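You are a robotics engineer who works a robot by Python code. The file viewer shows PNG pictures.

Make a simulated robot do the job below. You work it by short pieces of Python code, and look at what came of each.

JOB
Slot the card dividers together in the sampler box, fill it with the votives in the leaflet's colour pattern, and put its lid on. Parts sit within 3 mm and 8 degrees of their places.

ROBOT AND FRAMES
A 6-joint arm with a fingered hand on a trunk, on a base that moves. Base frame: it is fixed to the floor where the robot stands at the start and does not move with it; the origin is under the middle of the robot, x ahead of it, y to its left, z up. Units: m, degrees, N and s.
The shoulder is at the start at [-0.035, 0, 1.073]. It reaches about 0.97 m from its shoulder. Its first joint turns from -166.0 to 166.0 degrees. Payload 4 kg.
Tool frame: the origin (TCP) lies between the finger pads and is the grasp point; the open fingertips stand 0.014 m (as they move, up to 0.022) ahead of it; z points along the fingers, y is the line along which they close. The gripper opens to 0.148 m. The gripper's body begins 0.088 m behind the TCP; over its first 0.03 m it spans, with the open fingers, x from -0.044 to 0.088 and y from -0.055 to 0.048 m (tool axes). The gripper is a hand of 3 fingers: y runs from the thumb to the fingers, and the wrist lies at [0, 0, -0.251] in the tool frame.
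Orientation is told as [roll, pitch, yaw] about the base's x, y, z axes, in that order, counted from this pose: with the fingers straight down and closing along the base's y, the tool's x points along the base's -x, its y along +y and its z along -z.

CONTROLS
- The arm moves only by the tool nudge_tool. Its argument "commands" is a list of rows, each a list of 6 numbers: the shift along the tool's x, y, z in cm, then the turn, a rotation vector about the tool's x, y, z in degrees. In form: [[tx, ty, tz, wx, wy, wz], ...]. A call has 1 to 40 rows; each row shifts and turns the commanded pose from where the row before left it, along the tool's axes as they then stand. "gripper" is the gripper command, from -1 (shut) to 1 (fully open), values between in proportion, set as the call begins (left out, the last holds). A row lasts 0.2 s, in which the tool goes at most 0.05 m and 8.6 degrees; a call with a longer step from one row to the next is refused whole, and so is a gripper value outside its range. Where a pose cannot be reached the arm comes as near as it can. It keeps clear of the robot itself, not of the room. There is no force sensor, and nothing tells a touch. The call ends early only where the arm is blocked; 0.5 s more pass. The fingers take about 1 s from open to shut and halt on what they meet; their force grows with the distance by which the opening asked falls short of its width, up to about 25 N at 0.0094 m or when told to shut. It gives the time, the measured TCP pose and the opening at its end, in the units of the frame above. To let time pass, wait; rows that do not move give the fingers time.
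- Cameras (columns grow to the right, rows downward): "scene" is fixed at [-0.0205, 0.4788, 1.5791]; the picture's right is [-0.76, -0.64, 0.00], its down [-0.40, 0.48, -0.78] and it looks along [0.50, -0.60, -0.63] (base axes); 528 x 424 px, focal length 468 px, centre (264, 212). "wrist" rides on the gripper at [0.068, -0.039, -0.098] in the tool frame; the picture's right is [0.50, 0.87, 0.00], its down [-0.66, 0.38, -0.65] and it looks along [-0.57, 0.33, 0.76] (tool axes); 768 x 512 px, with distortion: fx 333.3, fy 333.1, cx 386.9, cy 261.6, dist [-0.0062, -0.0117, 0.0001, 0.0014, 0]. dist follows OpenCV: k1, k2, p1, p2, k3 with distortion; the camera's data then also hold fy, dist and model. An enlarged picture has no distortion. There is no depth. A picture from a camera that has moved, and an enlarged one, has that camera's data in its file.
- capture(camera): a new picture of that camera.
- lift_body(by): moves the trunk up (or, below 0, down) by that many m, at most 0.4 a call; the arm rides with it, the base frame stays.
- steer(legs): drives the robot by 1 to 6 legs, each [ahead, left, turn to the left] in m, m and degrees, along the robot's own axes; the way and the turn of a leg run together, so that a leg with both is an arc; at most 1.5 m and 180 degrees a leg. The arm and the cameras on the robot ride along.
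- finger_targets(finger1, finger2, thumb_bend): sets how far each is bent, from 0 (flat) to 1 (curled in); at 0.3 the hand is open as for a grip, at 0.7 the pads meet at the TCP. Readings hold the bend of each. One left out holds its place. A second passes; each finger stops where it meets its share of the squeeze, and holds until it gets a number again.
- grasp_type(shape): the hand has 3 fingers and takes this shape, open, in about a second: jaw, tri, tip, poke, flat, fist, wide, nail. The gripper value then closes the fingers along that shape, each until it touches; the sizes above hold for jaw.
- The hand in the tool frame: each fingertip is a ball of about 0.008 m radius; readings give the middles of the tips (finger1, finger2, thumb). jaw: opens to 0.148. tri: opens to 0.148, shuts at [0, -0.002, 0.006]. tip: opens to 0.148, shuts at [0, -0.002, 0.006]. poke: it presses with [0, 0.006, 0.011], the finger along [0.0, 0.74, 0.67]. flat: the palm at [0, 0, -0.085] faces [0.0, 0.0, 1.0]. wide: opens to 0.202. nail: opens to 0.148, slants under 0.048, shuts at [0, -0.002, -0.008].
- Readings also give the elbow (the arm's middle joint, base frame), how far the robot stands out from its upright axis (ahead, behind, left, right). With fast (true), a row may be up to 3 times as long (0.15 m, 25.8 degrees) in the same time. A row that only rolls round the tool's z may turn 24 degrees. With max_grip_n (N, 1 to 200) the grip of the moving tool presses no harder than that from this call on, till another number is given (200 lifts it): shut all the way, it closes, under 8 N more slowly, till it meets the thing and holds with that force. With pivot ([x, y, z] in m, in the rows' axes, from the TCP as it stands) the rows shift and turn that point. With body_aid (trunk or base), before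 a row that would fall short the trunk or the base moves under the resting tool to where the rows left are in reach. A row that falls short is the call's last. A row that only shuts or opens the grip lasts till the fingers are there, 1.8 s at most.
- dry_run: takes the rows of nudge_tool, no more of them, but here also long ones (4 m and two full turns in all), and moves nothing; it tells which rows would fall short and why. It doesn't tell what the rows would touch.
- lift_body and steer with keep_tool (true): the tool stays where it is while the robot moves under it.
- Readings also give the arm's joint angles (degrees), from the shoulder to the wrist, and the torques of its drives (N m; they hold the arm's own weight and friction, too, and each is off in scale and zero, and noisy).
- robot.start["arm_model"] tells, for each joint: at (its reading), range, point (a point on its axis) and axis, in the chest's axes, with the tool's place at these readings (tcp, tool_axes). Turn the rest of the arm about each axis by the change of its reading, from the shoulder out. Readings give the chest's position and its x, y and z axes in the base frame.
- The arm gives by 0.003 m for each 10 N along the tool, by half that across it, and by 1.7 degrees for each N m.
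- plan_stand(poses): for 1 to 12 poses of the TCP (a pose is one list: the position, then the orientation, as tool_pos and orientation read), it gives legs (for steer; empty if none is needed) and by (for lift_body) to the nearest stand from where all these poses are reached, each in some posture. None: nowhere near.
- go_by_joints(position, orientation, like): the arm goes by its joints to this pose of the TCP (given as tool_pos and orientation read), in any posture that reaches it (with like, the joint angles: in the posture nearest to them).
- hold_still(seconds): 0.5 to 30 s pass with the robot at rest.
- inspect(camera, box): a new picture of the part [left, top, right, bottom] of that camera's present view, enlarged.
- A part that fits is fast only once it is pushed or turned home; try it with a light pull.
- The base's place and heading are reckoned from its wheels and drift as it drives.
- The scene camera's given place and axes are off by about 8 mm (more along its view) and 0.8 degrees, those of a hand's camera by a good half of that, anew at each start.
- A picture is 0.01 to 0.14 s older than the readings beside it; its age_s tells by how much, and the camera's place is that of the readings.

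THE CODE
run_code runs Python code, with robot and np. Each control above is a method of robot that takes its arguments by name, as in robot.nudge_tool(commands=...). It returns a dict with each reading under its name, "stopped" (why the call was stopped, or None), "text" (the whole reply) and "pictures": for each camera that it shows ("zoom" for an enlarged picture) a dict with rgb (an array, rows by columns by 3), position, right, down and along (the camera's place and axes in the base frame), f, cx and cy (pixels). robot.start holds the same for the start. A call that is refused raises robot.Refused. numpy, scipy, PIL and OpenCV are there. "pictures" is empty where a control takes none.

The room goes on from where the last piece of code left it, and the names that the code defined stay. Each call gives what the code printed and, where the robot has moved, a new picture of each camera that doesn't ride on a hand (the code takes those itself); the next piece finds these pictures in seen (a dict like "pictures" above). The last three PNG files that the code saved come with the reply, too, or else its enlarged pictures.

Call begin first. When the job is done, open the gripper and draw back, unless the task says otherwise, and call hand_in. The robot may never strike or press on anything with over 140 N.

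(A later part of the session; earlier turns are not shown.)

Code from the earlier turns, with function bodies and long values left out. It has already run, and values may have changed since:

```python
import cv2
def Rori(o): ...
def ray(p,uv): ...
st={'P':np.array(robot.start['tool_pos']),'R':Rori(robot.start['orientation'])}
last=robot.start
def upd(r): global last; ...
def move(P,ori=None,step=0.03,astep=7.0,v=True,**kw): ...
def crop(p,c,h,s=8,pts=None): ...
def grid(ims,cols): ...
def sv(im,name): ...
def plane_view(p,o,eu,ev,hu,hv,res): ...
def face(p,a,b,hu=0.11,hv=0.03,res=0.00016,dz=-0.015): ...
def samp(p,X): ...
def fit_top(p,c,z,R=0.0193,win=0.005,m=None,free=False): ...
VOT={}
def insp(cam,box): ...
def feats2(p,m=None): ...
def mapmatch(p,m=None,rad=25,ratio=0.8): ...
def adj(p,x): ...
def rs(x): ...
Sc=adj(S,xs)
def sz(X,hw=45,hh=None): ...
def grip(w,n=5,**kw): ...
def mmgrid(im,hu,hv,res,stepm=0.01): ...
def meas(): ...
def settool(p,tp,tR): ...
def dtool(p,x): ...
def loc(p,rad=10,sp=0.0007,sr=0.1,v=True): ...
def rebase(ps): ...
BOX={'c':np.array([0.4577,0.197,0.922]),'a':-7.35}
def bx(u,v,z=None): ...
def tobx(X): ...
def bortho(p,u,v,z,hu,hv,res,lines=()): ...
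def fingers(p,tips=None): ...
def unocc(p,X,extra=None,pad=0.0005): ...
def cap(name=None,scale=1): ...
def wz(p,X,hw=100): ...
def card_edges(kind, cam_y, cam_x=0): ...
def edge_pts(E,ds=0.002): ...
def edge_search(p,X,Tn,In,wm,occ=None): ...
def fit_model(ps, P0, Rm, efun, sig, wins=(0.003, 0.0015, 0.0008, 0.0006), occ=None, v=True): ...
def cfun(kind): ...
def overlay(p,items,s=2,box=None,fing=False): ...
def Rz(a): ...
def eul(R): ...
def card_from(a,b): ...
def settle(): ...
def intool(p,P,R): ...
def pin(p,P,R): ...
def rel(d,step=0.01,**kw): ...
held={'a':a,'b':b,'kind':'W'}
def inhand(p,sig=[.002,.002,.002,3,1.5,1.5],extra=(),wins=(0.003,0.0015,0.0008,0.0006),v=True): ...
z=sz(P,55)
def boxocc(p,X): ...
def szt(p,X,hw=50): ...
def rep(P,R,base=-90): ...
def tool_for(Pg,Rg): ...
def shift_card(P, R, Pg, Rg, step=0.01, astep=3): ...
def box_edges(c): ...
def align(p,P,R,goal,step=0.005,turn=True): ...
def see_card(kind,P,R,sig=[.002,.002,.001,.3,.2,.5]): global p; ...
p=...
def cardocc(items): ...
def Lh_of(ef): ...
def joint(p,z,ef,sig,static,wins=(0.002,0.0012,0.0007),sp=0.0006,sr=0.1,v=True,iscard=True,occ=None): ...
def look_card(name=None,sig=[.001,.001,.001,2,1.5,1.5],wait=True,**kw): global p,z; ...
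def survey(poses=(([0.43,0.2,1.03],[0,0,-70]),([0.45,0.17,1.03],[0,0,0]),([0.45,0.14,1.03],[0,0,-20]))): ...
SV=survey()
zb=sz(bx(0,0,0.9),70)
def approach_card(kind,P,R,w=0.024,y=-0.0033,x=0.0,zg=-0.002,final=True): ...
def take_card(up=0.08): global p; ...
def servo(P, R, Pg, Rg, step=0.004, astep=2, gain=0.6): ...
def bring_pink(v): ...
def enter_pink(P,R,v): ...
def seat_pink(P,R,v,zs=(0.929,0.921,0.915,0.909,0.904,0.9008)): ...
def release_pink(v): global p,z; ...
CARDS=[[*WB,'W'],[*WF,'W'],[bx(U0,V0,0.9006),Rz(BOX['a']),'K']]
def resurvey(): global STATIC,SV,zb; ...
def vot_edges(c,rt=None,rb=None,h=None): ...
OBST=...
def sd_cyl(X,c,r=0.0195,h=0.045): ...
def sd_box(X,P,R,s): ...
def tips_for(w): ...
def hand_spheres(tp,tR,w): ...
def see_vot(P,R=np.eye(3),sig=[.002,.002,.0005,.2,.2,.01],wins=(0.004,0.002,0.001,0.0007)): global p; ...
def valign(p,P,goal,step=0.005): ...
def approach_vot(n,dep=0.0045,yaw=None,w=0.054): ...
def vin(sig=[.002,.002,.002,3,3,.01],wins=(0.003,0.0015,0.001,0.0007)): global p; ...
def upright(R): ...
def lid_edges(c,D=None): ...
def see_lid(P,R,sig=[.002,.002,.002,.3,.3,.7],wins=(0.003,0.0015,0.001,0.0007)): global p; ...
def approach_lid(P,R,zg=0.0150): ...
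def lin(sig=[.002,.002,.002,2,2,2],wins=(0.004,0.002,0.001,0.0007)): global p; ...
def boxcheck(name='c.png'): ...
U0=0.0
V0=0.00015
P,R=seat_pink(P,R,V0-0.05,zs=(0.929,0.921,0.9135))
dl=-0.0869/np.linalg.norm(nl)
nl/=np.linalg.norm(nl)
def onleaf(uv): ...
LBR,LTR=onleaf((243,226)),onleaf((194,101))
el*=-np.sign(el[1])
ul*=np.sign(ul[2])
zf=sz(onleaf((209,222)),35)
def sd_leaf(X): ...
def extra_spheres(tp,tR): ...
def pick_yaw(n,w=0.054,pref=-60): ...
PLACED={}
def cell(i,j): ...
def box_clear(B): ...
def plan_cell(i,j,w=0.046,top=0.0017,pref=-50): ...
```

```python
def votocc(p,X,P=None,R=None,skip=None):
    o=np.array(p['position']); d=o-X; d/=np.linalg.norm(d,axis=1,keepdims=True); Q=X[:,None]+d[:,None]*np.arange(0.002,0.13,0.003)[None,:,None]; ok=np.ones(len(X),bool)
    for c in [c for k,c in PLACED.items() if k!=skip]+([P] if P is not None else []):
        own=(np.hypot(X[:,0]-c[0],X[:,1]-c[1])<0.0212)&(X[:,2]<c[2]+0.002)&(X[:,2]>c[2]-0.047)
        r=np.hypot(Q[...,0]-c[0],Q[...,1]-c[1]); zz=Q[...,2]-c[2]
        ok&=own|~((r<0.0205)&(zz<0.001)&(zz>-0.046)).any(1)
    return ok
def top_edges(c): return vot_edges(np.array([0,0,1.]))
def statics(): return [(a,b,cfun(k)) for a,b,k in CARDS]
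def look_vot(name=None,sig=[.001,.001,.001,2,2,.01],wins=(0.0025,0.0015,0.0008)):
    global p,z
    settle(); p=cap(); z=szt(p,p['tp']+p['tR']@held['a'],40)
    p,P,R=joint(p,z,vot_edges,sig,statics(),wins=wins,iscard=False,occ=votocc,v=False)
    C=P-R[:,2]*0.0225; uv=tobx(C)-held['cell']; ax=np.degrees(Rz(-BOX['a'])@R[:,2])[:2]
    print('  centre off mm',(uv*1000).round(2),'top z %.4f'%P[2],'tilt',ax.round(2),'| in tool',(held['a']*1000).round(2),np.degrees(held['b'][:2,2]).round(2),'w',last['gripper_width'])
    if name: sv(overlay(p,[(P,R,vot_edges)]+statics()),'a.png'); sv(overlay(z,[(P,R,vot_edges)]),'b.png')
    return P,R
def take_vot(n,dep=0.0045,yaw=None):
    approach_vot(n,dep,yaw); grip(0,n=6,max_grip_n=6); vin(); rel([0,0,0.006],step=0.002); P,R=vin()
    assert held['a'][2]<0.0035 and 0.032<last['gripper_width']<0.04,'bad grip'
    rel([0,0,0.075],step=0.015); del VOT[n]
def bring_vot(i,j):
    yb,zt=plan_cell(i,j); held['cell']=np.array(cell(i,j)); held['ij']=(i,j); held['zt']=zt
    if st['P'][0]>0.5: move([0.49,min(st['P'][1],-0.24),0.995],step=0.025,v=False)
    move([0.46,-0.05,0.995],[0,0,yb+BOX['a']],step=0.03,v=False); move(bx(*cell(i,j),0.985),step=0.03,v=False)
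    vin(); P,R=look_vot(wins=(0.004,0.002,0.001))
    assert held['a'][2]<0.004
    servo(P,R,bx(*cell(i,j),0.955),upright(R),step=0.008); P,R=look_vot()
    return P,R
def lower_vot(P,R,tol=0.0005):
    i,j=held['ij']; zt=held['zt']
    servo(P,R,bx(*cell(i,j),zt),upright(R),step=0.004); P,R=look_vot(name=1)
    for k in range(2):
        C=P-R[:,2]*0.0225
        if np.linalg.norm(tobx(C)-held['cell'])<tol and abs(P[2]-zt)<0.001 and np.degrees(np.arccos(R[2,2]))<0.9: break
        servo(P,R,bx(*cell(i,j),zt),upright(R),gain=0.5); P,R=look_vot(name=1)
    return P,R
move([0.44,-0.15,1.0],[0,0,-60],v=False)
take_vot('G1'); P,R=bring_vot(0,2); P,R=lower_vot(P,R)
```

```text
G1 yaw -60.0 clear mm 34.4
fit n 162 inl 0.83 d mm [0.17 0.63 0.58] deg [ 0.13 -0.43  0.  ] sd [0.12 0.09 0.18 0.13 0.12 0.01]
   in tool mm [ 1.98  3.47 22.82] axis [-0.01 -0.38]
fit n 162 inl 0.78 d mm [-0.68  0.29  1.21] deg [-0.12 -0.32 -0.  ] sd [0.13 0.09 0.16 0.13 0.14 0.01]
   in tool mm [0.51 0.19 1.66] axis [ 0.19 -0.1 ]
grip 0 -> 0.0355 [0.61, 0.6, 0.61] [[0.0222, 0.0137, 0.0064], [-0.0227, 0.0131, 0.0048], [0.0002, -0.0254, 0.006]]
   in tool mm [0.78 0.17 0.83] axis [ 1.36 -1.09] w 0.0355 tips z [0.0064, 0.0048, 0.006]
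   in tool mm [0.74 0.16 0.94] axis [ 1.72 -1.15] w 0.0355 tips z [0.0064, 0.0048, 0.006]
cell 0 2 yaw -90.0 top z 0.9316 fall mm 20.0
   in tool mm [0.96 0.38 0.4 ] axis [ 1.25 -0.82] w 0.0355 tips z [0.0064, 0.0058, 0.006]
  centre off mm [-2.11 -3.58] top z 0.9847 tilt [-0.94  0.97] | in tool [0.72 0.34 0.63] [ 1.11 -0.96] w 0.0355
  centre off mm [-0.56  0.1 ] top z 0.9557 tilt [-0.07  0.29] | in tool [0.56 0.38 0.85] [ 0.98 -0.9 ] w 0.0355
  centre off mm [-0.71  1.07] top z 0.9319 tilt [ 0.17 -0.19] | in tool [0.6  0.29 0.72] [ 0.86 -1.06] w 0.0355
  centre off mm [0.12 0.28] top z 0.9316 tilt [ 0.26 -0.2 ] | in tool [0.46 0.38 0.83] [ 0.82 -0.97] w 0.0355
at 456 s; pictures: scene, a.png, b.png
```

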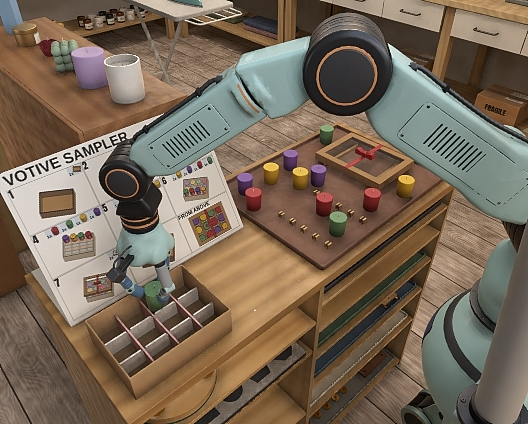

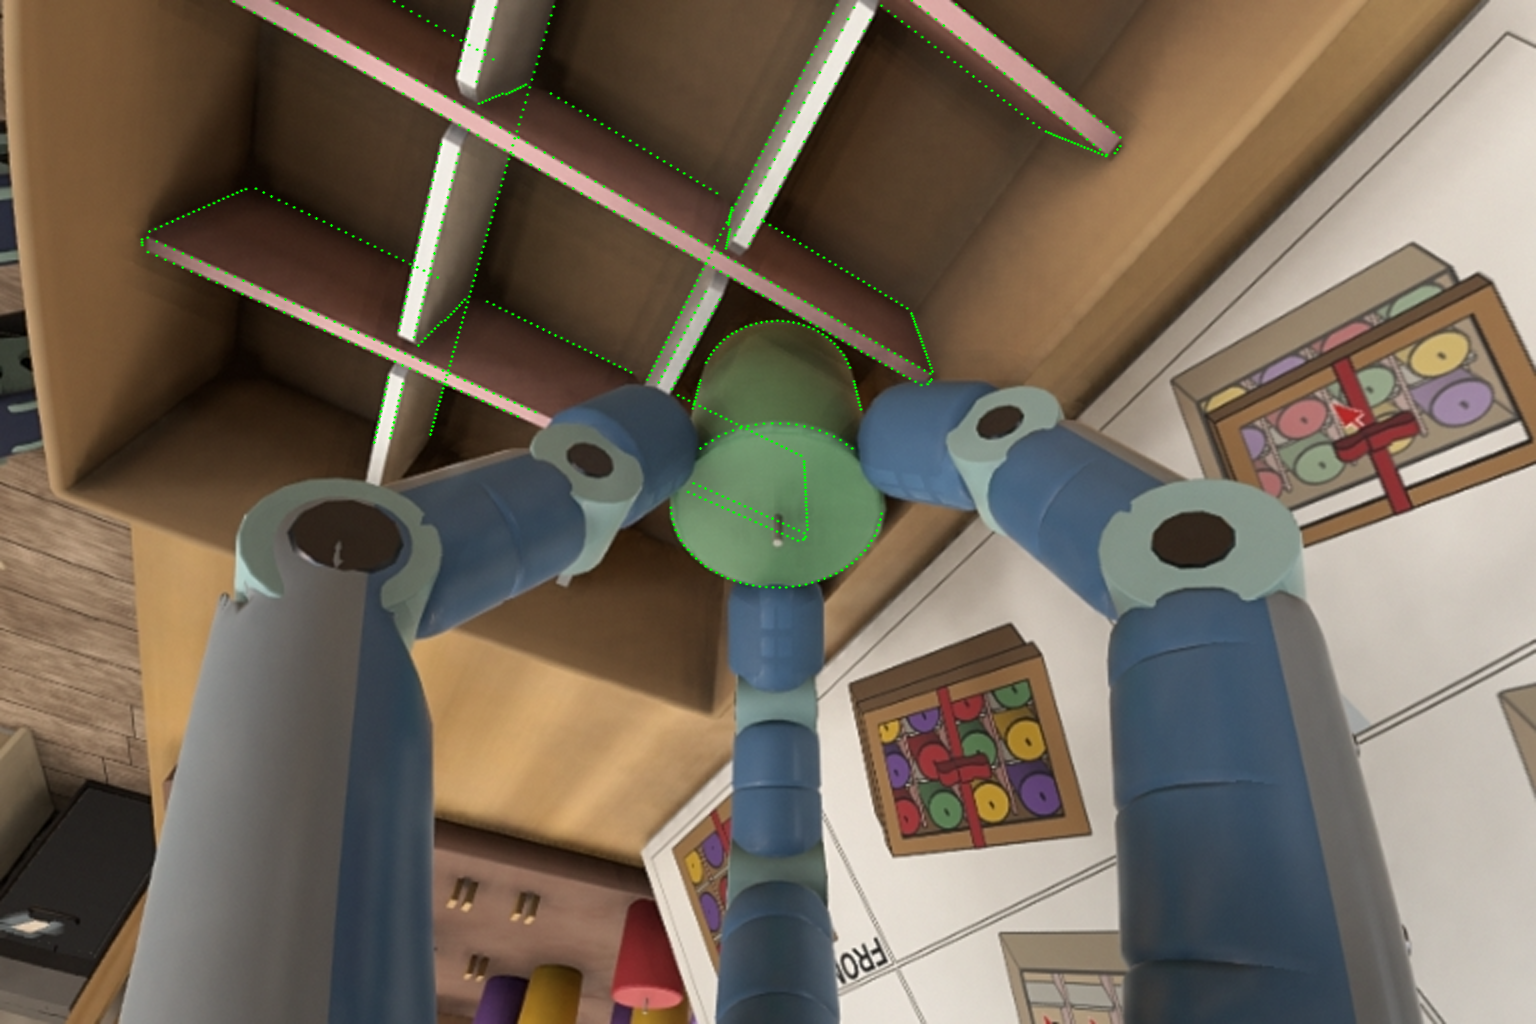

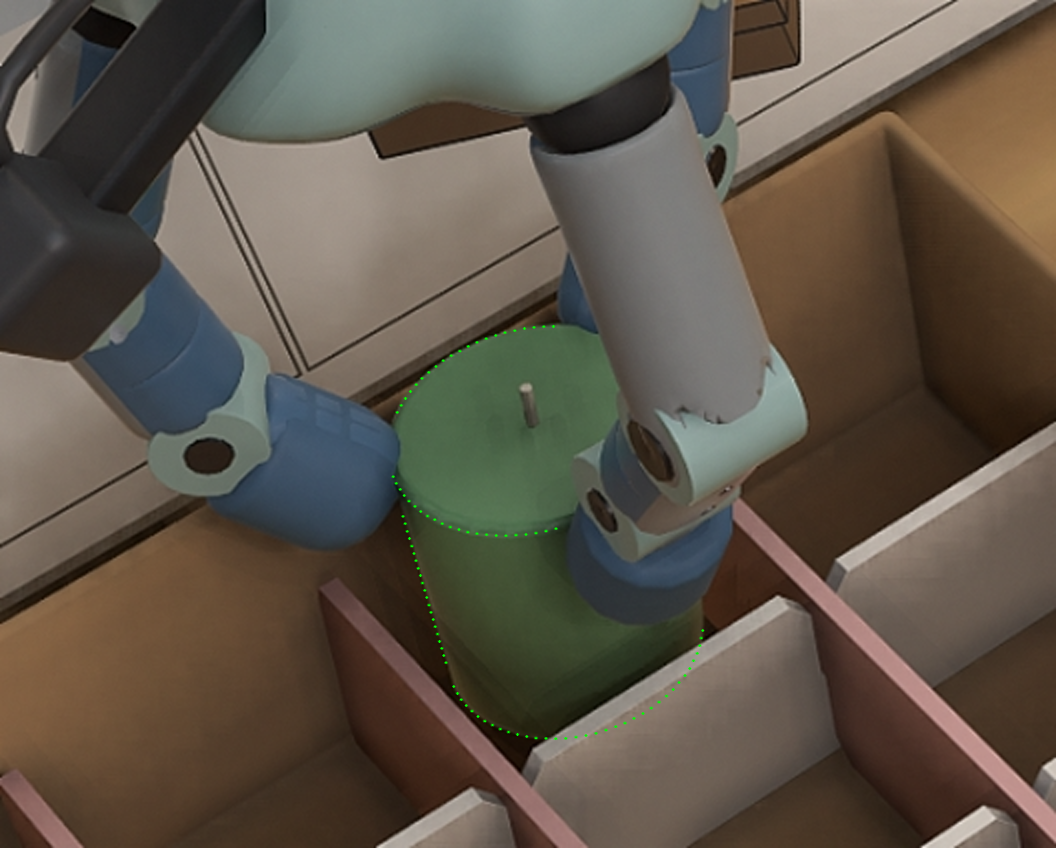

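```python
def release_vot(w=0.047):
    global p,z
    i,j=held['ij']; grip(w,n=5); settle(); q=cap(); c=bx(*cell(i,j),0.9116)
    held['a'],held['b']=intool(q,c,np.eye(3))
    P,R=look_vot(name=1,sig=[.003,.003,.001,1,1,.01],wins=(0.005,0.003,0.0015,0.0008)); PLACED[i,j]=np.array([*P[:2],0.9116])
    rel([0,0,0.012],step=0.004); rel([0,0,0.985-st['P'][2]],step=0.02); return P,R
P,R=release_vot()
```

```text
grip 0.047 -> 0.0455 [0.57, 0.58, 0.58] [[0.0269, 0.0155, 0.0057], [-0.0266, 0.0163, 0.0058], [-0.0006, -0.0312, 0.0059]]
  centre off mm [3.26 0.64] top z 0.9129 tilt [-1.22  0.21] | in tool [ 0.64  3.5  19.68] [ 1.28 -2.44] w 0.0455
at 461 s; pictures: scene, a.png, b.png
```

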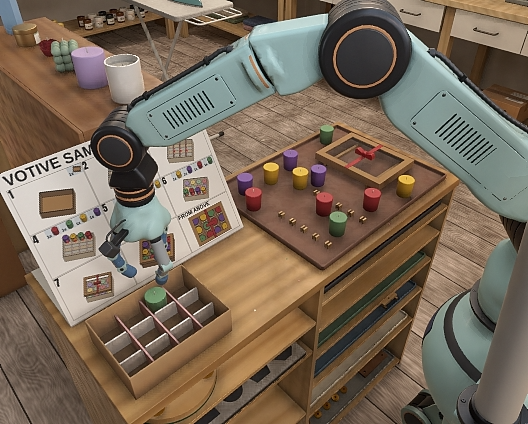

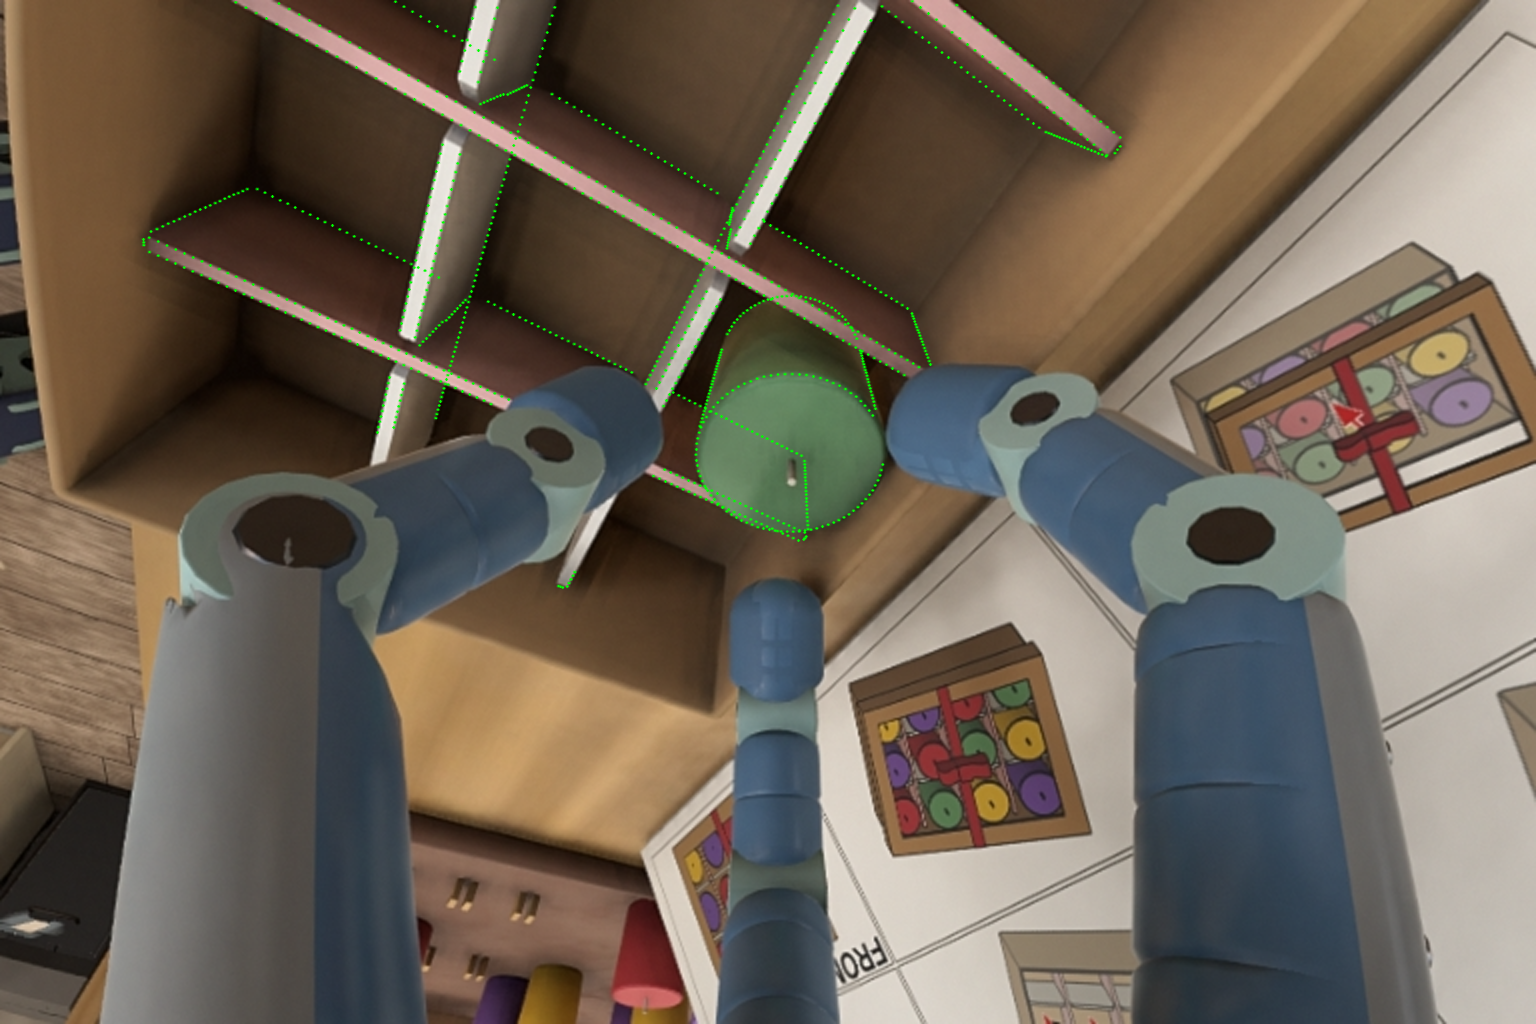

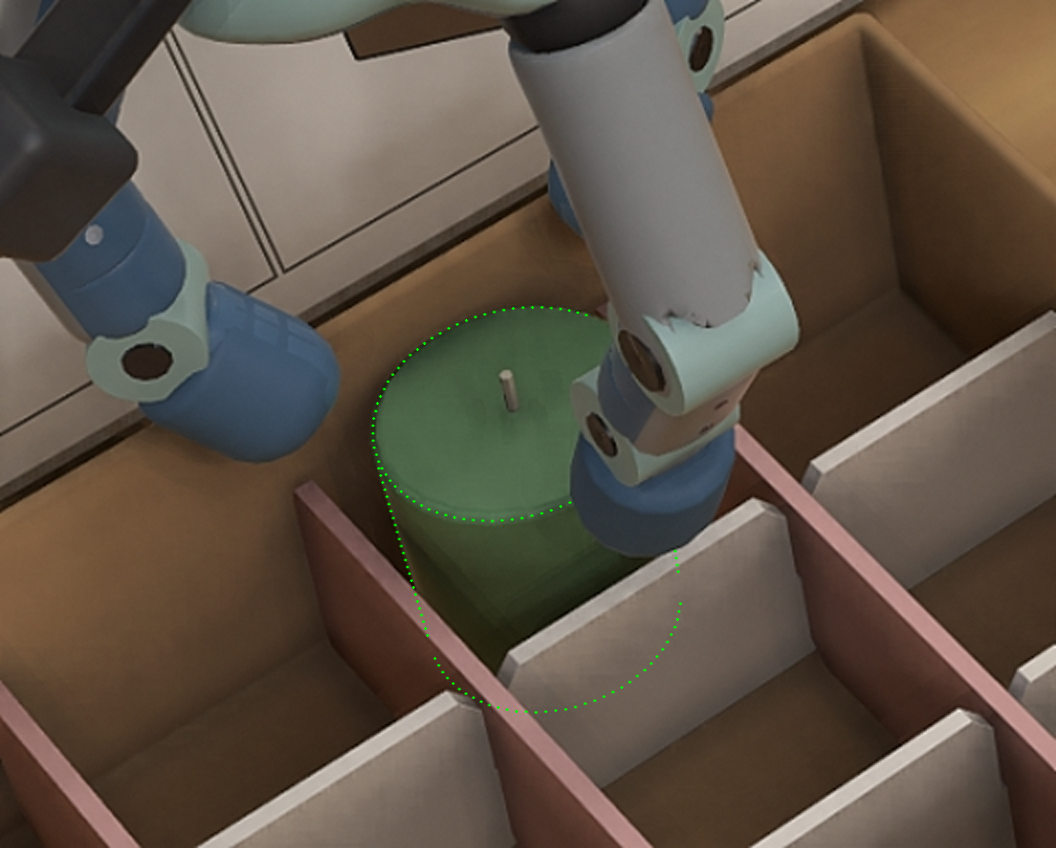

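```python
def measure_placed(keys=None,poses=None,name='a.png',cards=False):
    global SV,zb
    grip(0.1,n=2)
    SV=survey(poses or (([0.47,0.15,1.02],[0,0,-15]),([0.47,0.2,1.02],[0,0,-50]),([0.47,0.22,1.02],[0,0,-90]))); move([0.42,-0.05,1.03],[0,0,-60],v=False); zb=sz(bx(0,0,0.9),70)
    oc0=cardocc([(a,b,0.0975 if k=='W' else 0.0725) for a,b,k in CARDS])
    if cards:
        for c in CARDS:
            c[0],c[1]=fit_model(SV+[zb],c[0],c[1],cfun(c[2]),[.001,.001,.001,1,.5,.7],occ=lambda p_,X:oc0(p_,X)&votocc(p_,X),wins=(0.002,0.0012,0.0008),v=False); rep(c[0],c[1],-90 if c[2]=='W' else 0)
    for k in (keys or list(PLACED)):
        P,R=fit_model(SV+[zb],PLACED[k],np.eye(3),top_edges,[.002,.002,.001,.1,.1,.01],occ=lambda p_,X:boxocc(p_,X)&votocc(p_,X,skip=k),wins=(0.003,0.0015,0.001),v=False)
        PLACED[k]=np.array([*P[:2],0.9116]); o=(tobx(P)-cell(*k))*1000; print(k,'off mm',o.round(2),'|%.2f|'%np.linalg.norm(o),'z %.4f'%P[2])
    ims=[]
    for q in SV+[zb]:
        im=bortho(q,0,0,0.9122,0.08,0.105,0.0003)
        for k in PLACED:
            u,v=cell(*k); cpx=(int(round(((0.105-v)/0.0003-.5)*4)),int(round(((0.08-u)/0.0003-.5)*4)))
            cv2.circle(im,cpx,int(0.0195/0.0003*4),(0,255,255),1,cv2.LINE_AA,2); cv2.circle(im,cpx,int(0.003/0.0003*4),(255,255,255),1,cv2.LINE_AA,2)
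        ims.append(im)
    sv(grid(ims,2),name)
measure_placed(cards=True); boxcheck()
```

```text
grip 0.1 -> 0.0988 [0.43, 0.43, 0.44] [[0.05, 0.0294, 0.0058], [-0.05, 0.0298, 0.0057], [0.0002, -0.058, 0.006]]
loc n 109 inl 91 med 0.32 d [-0.12  0.21  0.13] [ 0.06 -0.05  0.02]
loc n 129 inl 118 med 0.32 d [ 0.61 -0.57 -0.23] [ 0.   -0.04  0.05]
loc n 81 inl 71 med 0.32 d [ 0.55 -0.21 -0.19] [-0.01 -0.07  0.06]
  box u,v,z mm 25.26 0.02 900.43  roll 0.15 pitch -0.02 yaw 0.07
  box u,v,z mm -24.80 0.11 900.32  roll 0.10 pitch 0.02 yaw 0.27
  box u,v,z mm -0.07 0.37 900.51  roll 0.53 pitch 0.12 yaw 0.13
  box u,v,z mm 0.05 50.69 900.63  roll -2.73 pitch 0.18 yaw -0.05
  box u,v,z mm 0.20 -49.69 900.46  roll 0.21 pitch 0.11 yaw 0.03
(0, 2) off mm [3.05 0.36] |3.07| z 0.9122
at 472 s; pictures: scene, a.png, c.png
```

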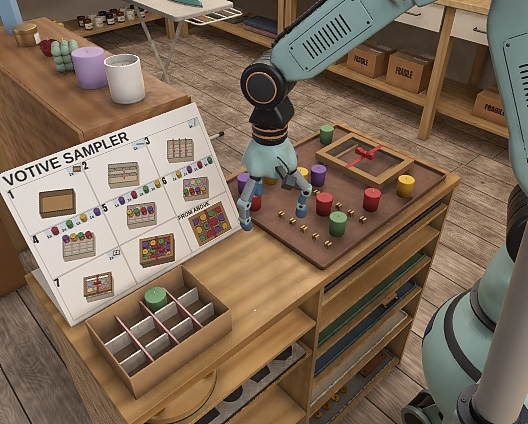

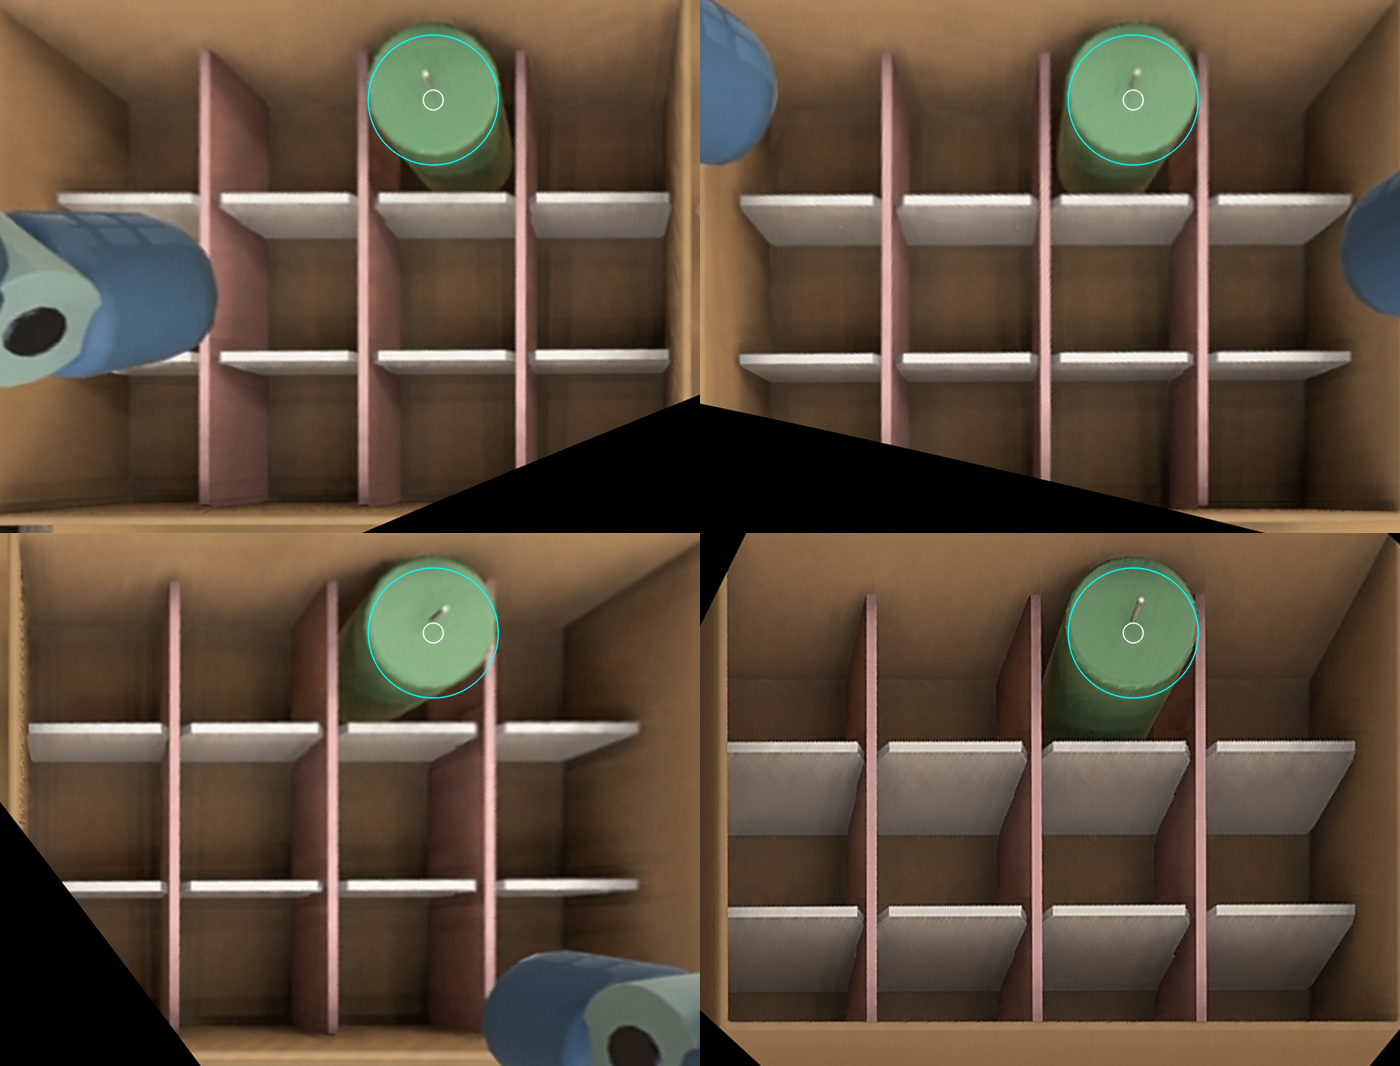

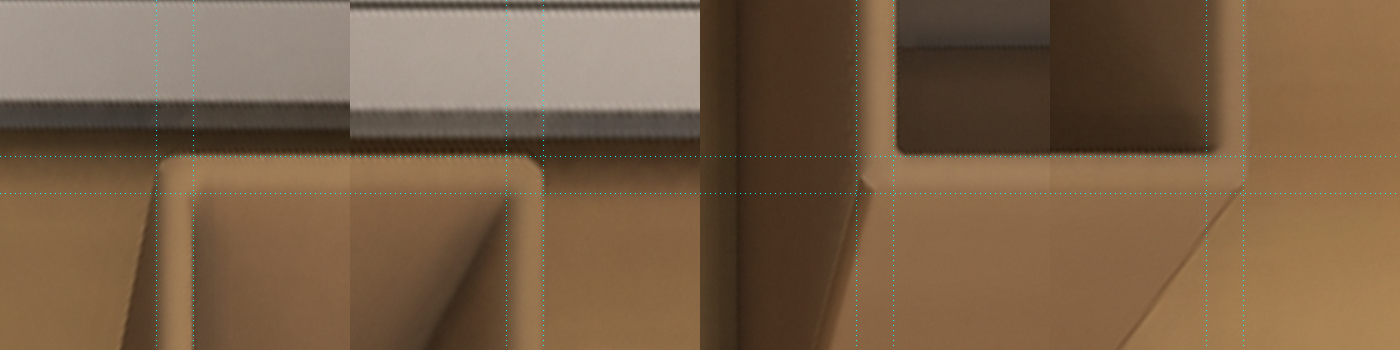

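```python
def look_placed(k,name=None,sig=[.002,.002,.0007,2,2,.01]):
    global p,z
    settle(); q=cap(); c=PLACED[k]+[0,0,0.0006]; held['a'],held['b']=intool(q,c,np.eye(3)); held['cell']=np.array(cell(*k)); z=szt(q,c,40)
    sv_=PLACED.pop(k)
    try: p,P,R=joint(q,z,vot_edges,sig,statics(),wins=(0.003,0.0015,0.0008),iscard=False,occ=votocc,v=False)
    finally: PLACED[k]=sv_
    PLACED[k]=np.array([*P[:2],0.9116]); ax=np.degrees(Rz(-BOX['a'])@R[:,2])[:2]
    print('  top off mm',((tobx(P)-cell(*k))*1000).round(2),'z %.4f'%P[2],'tilt',ax.round(2),'| tcp off',((tobx(p['tp'])-cell(*k))*1000).round(2),'z %.4f'%p['tp'][2],'tips',[t[2] for t in last['fingertips']])
    if name: sv(overlay(p,[(P,R,vot_edges)]+statics()),'a.png'); sv(overlay(z,[(P,R,vot_edges)]),'b.png')
    return P,R
k=(0,2); Rb=Rz(BOX['a'])
move([*PLACED[k][:2],0.985],[0,0,BOX['a']-90],v=False,gripper=0.012/0.148*2-1); move([*PLACED[k][:2],0.945],step=0.01,v=False); P,R=look_placed(k)
tgt=np.array([*(P+Rb@[0.001,0,0])[:2],0.930]); rel(tgt-p['tp'],step=0.004); P,R=look_placed(k,1)
```

```text
top off mm [3.15 0.53] z 0.9121 tilt [-1.1   0.59] | tcp off [-0.34 -2.39] z 0.9467 tips [0.0063, 0.0052, 0.0055]
  top off mm [4.36 0.16] z 0.9123 tilt [ 0.69 -0.15] | tcp off [3.54 0.68] z 0.9301 tips [0.0063, 0.0052, 0.0055]
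at 477 s; pictures: scene, a.png, b.png
```

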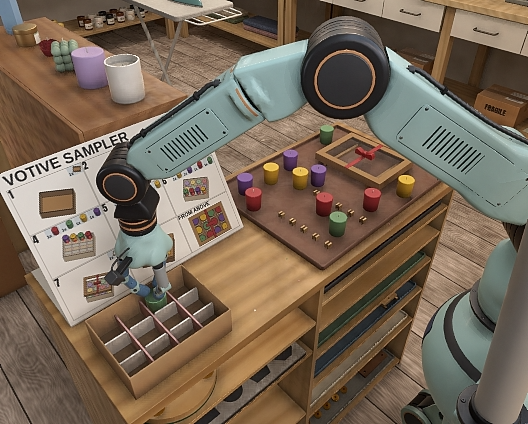

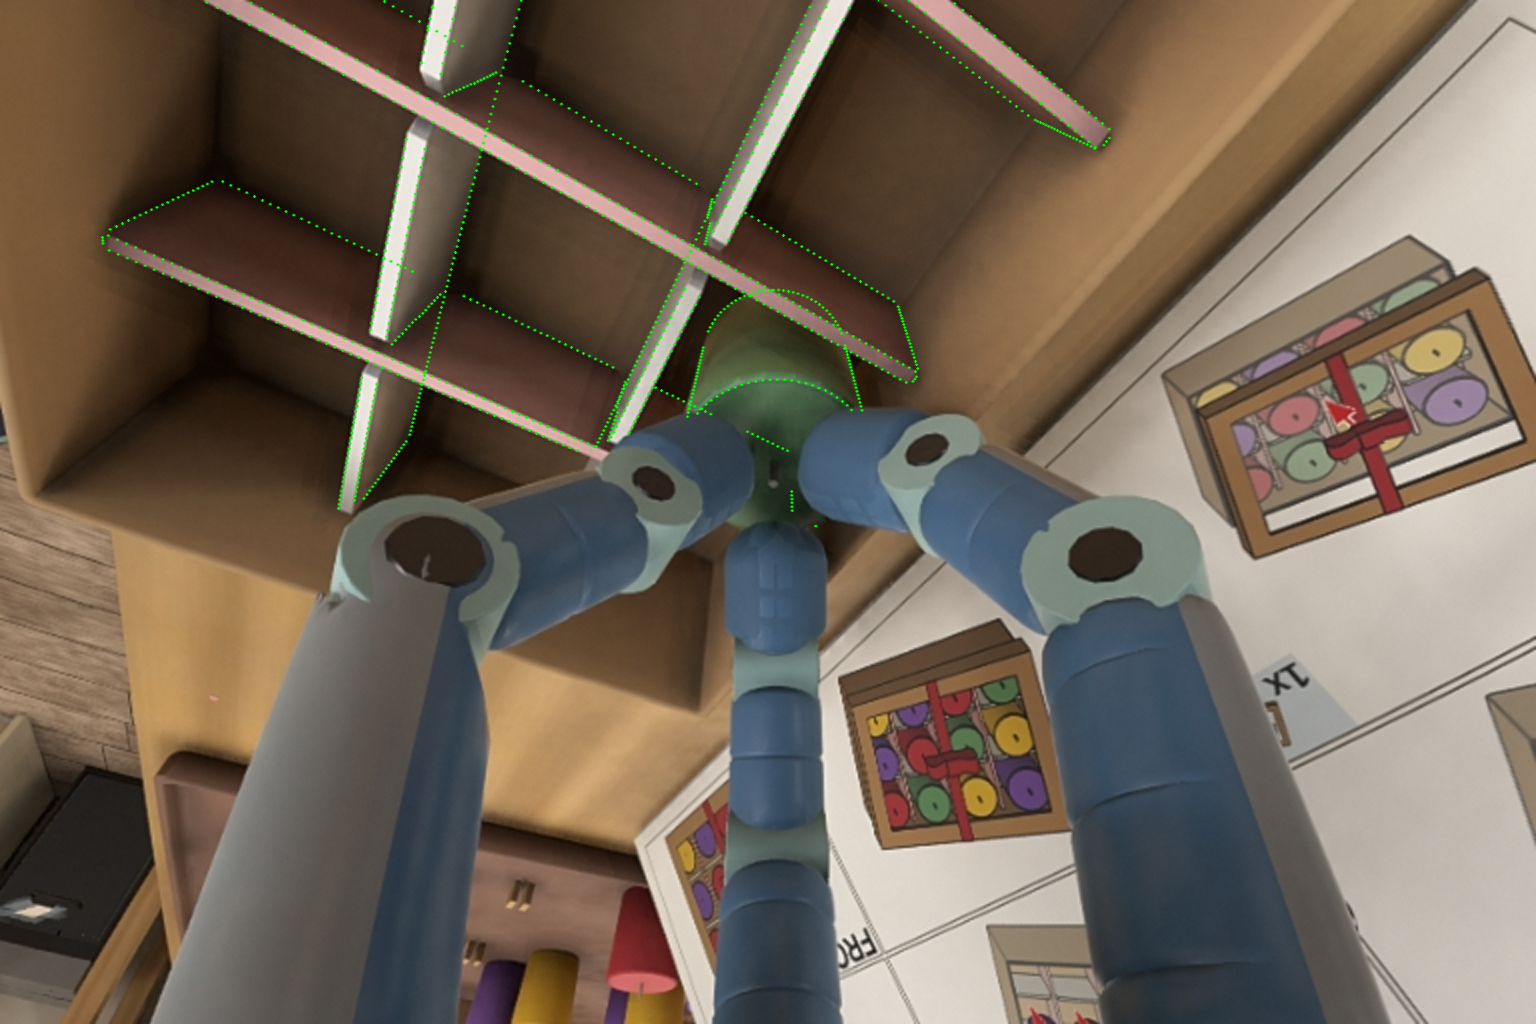

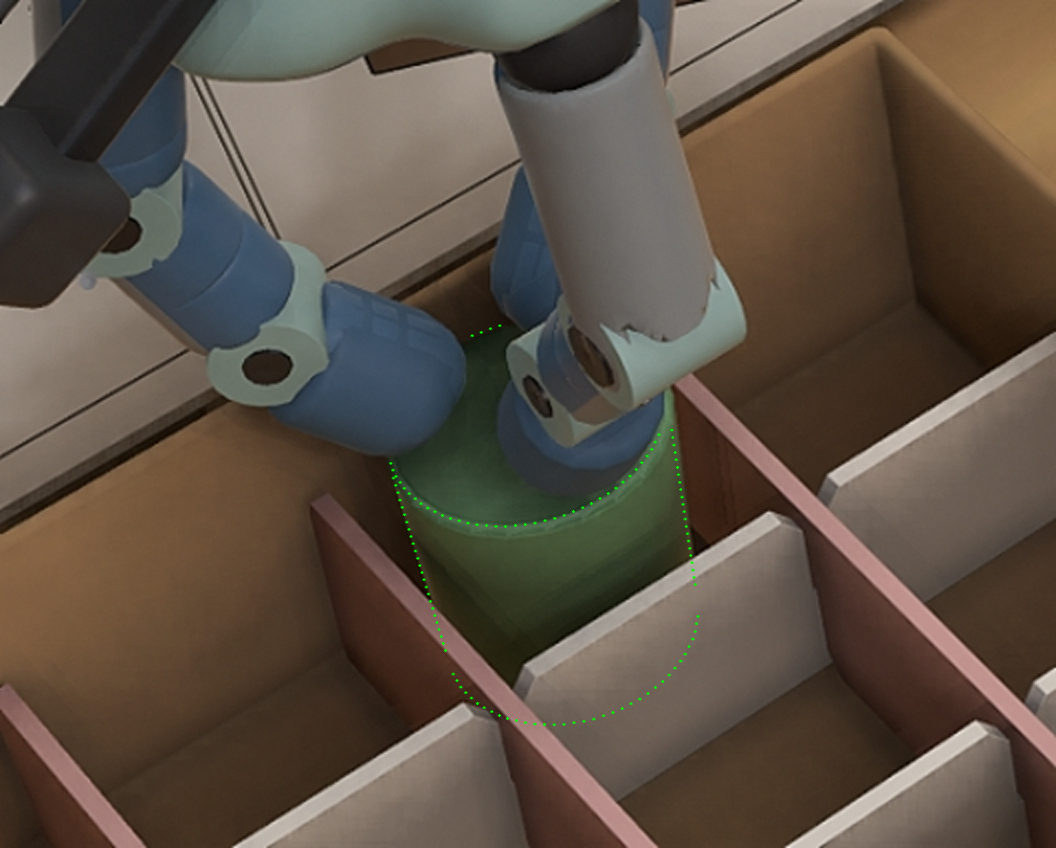

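```python
PLACED[k]=bx(0.05305,-0.02464,0.9116)
rel([0,0,0.9246-p['tp'][2]],step=0.001); settle(); q1=cap(); z1=sz(PLACED[k],25); print(last['tool_pos'],last['fingertips'])
rel(Rb@[-0.003,-0.0003,0],step=0.0005); settle(); q2=cap(); z2=sz(PLACED[k],25); print(last['tool_pos'],last['fingertips'])
rel([0,0,0.004],step=0.001); rel([0,0,0.018],step=0.006); z3=sz(PLACED[k],25); P,R=look_placed(k)
sv(grid([z1['rgb'],z2['rgb'],z3['rgb']],3),'a.png')
```

```text
[0.5101, 0.1654, 0.9246] [[0.0122, 0.0069, 0.0063], [-0.0124, 0.0064, 0.0052], [-0.0001, -0.0129, 0.0055]]
[0.5087, 0.1663, 0.9248] [[0.0122, 0.0069, 0.0063], [-0.0124, 0.0064, 0.0052], [-0.0003, -0.0141, 0.0063]]
  top off mm [3.11 0.46] z 0.9120 tilt [-1.21  0.69] | tcp off [1.64 0.25] z 0.9464 tips [0.0063, 0.0052, 0.0063]
at 484 s; pictures: scene, a.png
```

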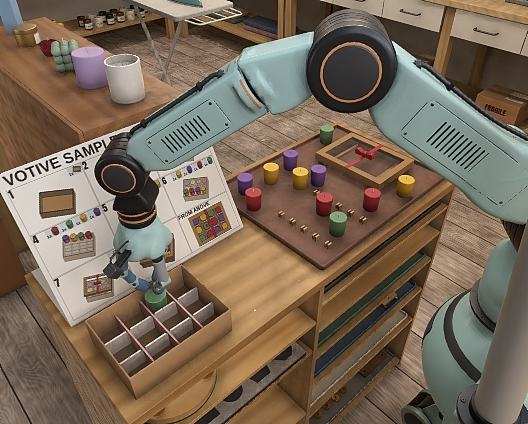

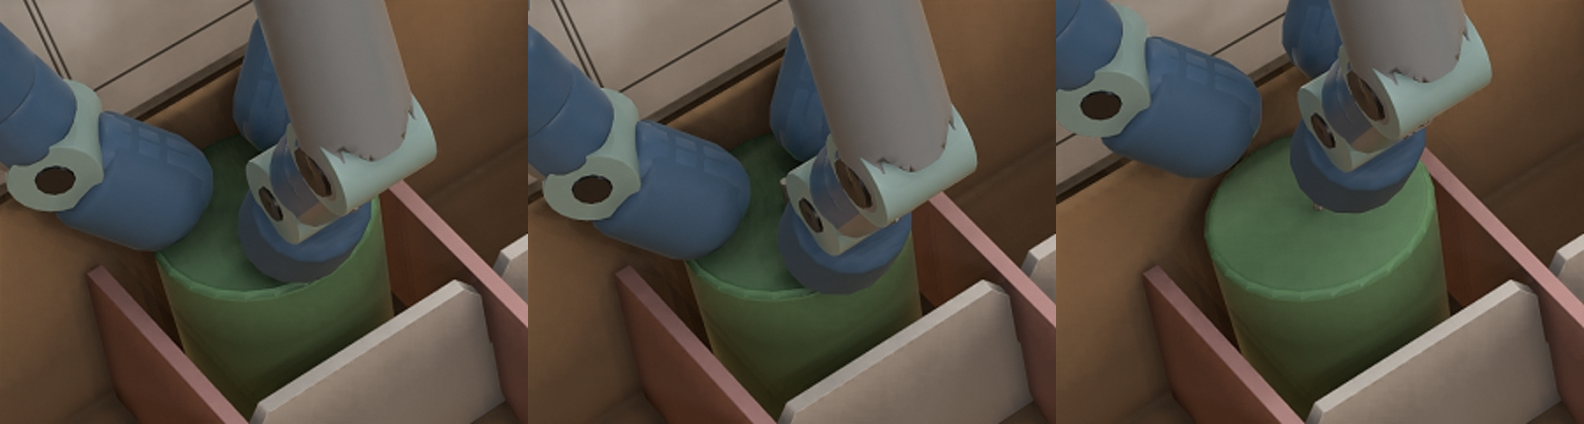

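```python
def tq(n=6):
    return np.mean([upd(robot.hold_still(seconds=0.5))['joint torques'] for _ in range(n)],0).round(2)
PLACED[k]=bx(0.05305,-0.02464,0.9116)
tgt=bx(0.0545,-0.0246,0.930); rel(tgt-p['tp'],step=0.004); print(tq(),last['tool_pos'])
for dz in (-0.003,-0.0015,-0.001,-0.001,-0.001):
    rel([0,0,dz],step=0.001); print(tq(),last['tool_pos'],last['fingertips'])
z1=sz(PLACED[k],25); q1=cap('b.png',1.5); sv(z1['rgb'],'a.png')
```

```text
[ -1.51 -17.43  -0.04  -6.07   0.13  -0.01  -0.05] [0.5107, 0.166, 0.9306]
[ -1.53 -17.47  -0.03  -6.14   0.13  -0.01  -0.04] [0.5111, 0.1652, 0.9278] [[0.0122, 0.0069, 0.0063], [-0.0124, 0.0064, 0.0052], [-0.0003, -0.0141, 0.0063]]
[ -1.56 -17.43  -0.06  -6.05   0.13  -0.01  -0.04] [0.5113, 0.1648, 0.9257] [[0.0122, 0.0069, 0.0063], [-0.0124, 0.0064, 0.0052], [-0.0003, -0.0141, 0.0063]]
[ -1.47 -16.98  -0.07  -5.78   0.12   0.07  -0.04] [0.5117, 0.1656, 0.9241] [[0.0122, 0.0069, 0.0063], [-0.0124, 0.0064, 0.0052], [-0.0003, -0.0141, 0.0063]]
[ -1.46 -16.24  -0.04  -5.37   0.14   0.11  -0.04] [0.5123, 0.1661, 0.9248] [[0.012, 0.0071, 0.006], [-0.012, 0.0071, 0.0068], [-0.0001, -0.0139, 0.0057]]
[ -1.16 -15.36  -0.05  -4.84   0.08  -0.07  -0.03] [0.512, 0.166, 0.9249] [[0.0119, 0.0072, 0.0061], [-0.0119, 0.007, 0.0058], [-0.0003, -0.0137, 0.0065]]
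at 506 s; pictures: scene, b.png, a.png
```

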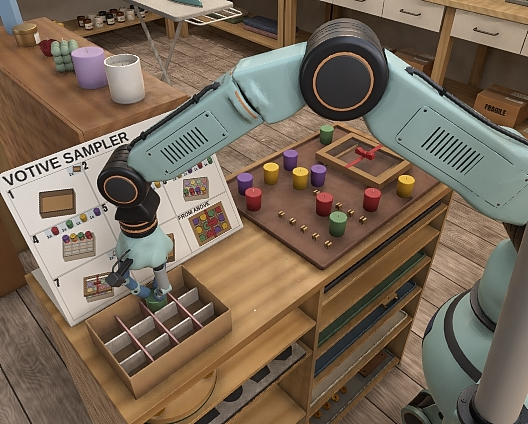

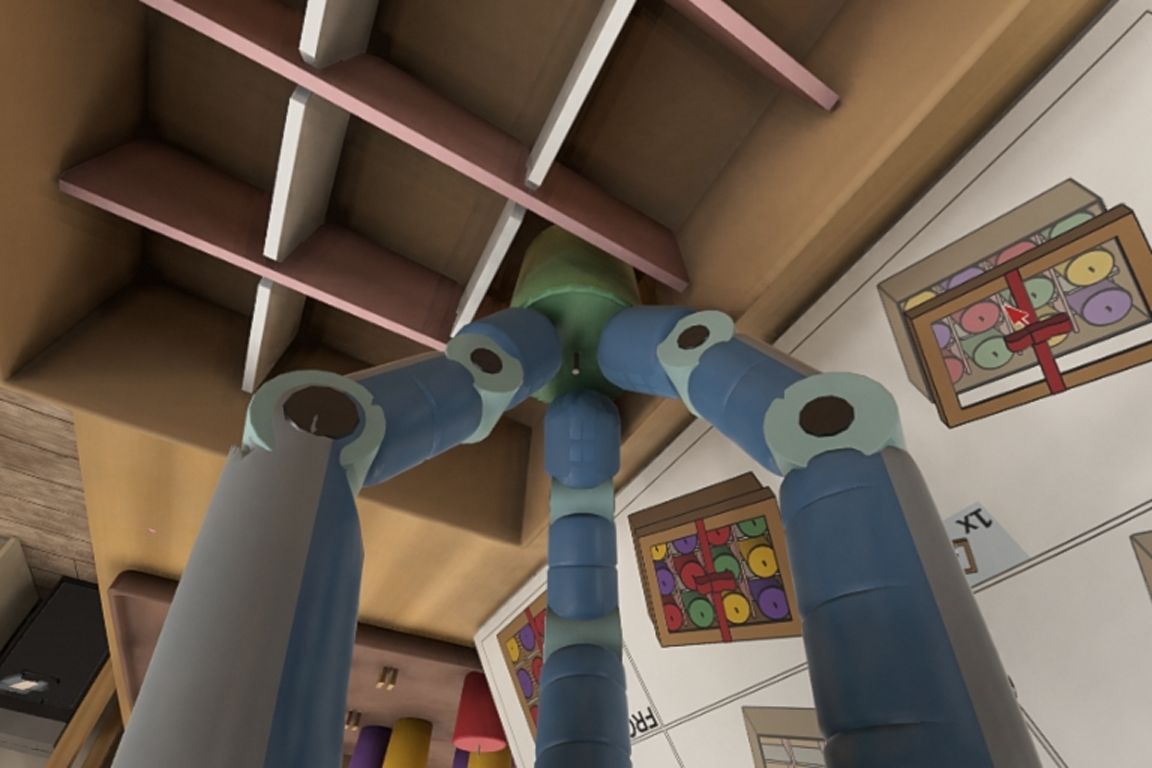

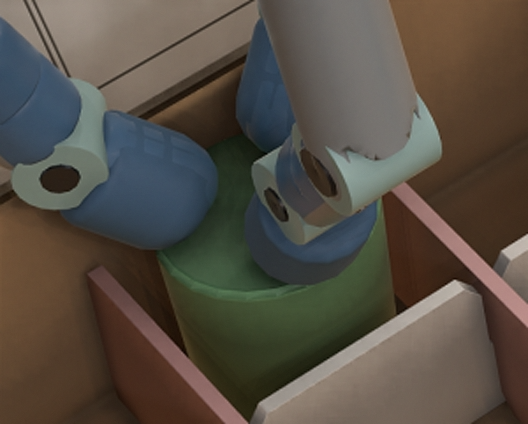

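```python
rel(Rb@[-0.0035,-0.0002,0],step=0.0005); print(tq(3),last['tool_pos'],last['fingertips']); z2=sz(PLACED[k],25)
rel([0,0,0.006],step=0.001); rel([0,0,0.018],step=0.006); z3=sz(PLACED[k],25); P,R=look_placed(k)
sv(grid([z1['rgb'],z2['rgb'],z3['rgb']],3),'a.png')
```

```text
[ -1.71 -15.2   -0.04  -4.88   0.21  -0.12  -0.03] [0.5083, 0.1671, 0.9246] [[0.0119, 0.0072, 0.0061], [-0.0119, 0.0067, 0.0063], [-0.0003, -0.0137, 0.0065]]
  top off mm [2.46 0.22] z 0.9119 tilt [-1.06  0.45] | tcp off [ 1.69 -0.1 ] z 0.9464 tips [0.0061, 0.0063, 0.0065]
at 512 s; pictures: scene, a.png
```

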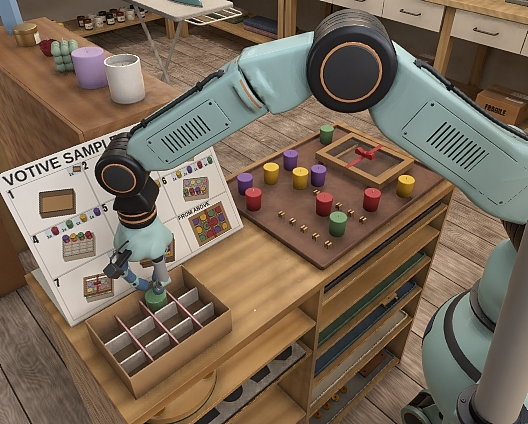

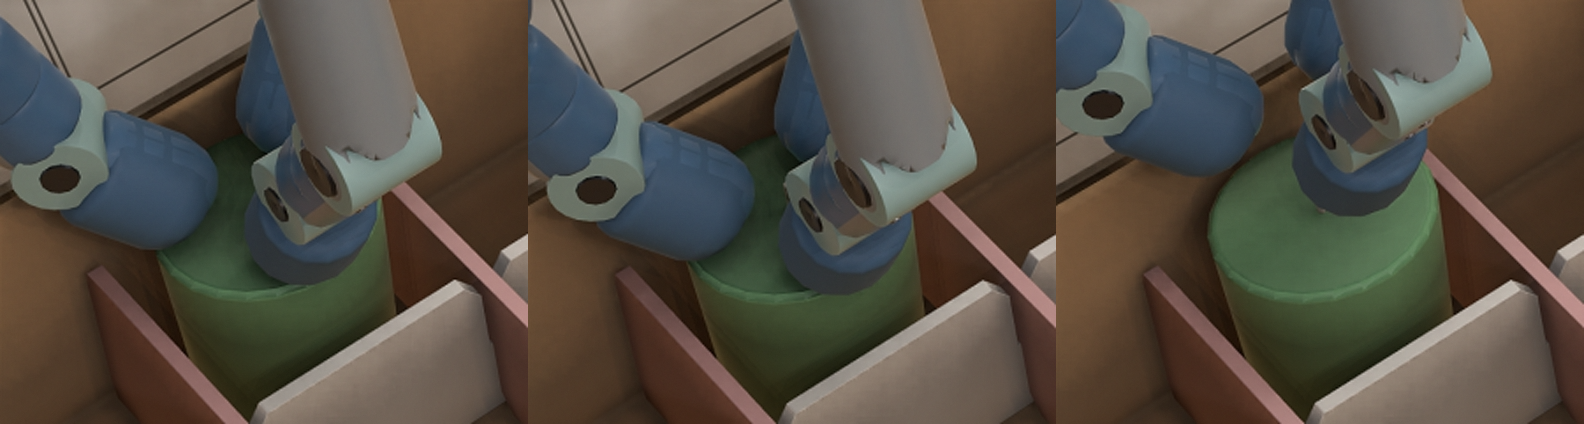

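```python
def stroke(k,P,press=0.0042,half=0.0025,zc=0.9252):
    off=tobx(P)-cell(*k); d=-off/np.linalg.norm(off); u0=np.array(cell(*k))+off-d*half
    rel(bx(*u0,0.929)-p['tp'],step=0.005); t0=tq(2)
    rel([0,0,zc-press-0.929],step=0.002); t1=tq(2); r=np.hypot(st['P'][0]+0.007,st['P'][1]+0.167)
    rel(Rz(BOX['a'])@[*(d*2*half),0],step=0.0007)
    rel([0,0,press+0.003],step=0.0015); rel([0,0,0.018],step=0.006); print(' force N %.1f'%((t1[1]-t0[1])/r)); return look_placed(k)
for it in range(3):
    P,R=stroke(k,P)
    if np.linalg.norm(tobx(P)-cell(*k))<0.001: break
P,R=look_placed(k,1)
```

```text
force N 5.5
  top off mm [1.94 0.19] z 0.9121 tilt [-1.09  0.27] | tcp off [ 0.09 -0.33] z 0.9462 tips [0.0064, 0.0063, 0.005]
 force N 5.3
  top off mm [1.05 0.16] z 0.9123 tilt [-1.13  0.37] | tcp off [-0.67 -0.26] z 0.9464 tips [0.0069, 0.0066, 0.0061]
 force N 6.1
  top off mm [0.46 0.05] z 0.9121 tilt [-1.07  0.27] | tcp off [-0.55  0.03] z 0.9461 tips [0.006, 0.0051, 0.0063]
  top off mm [ 0.43 -0.01] z 0.9121 tilt [-1.14  0.32] | tcp off [-0.63 -0.  ] z 0.9459 tips [0.006, 0.0051, 0.0063]
at 540 s; pictures: scene, a.png, b.png
```

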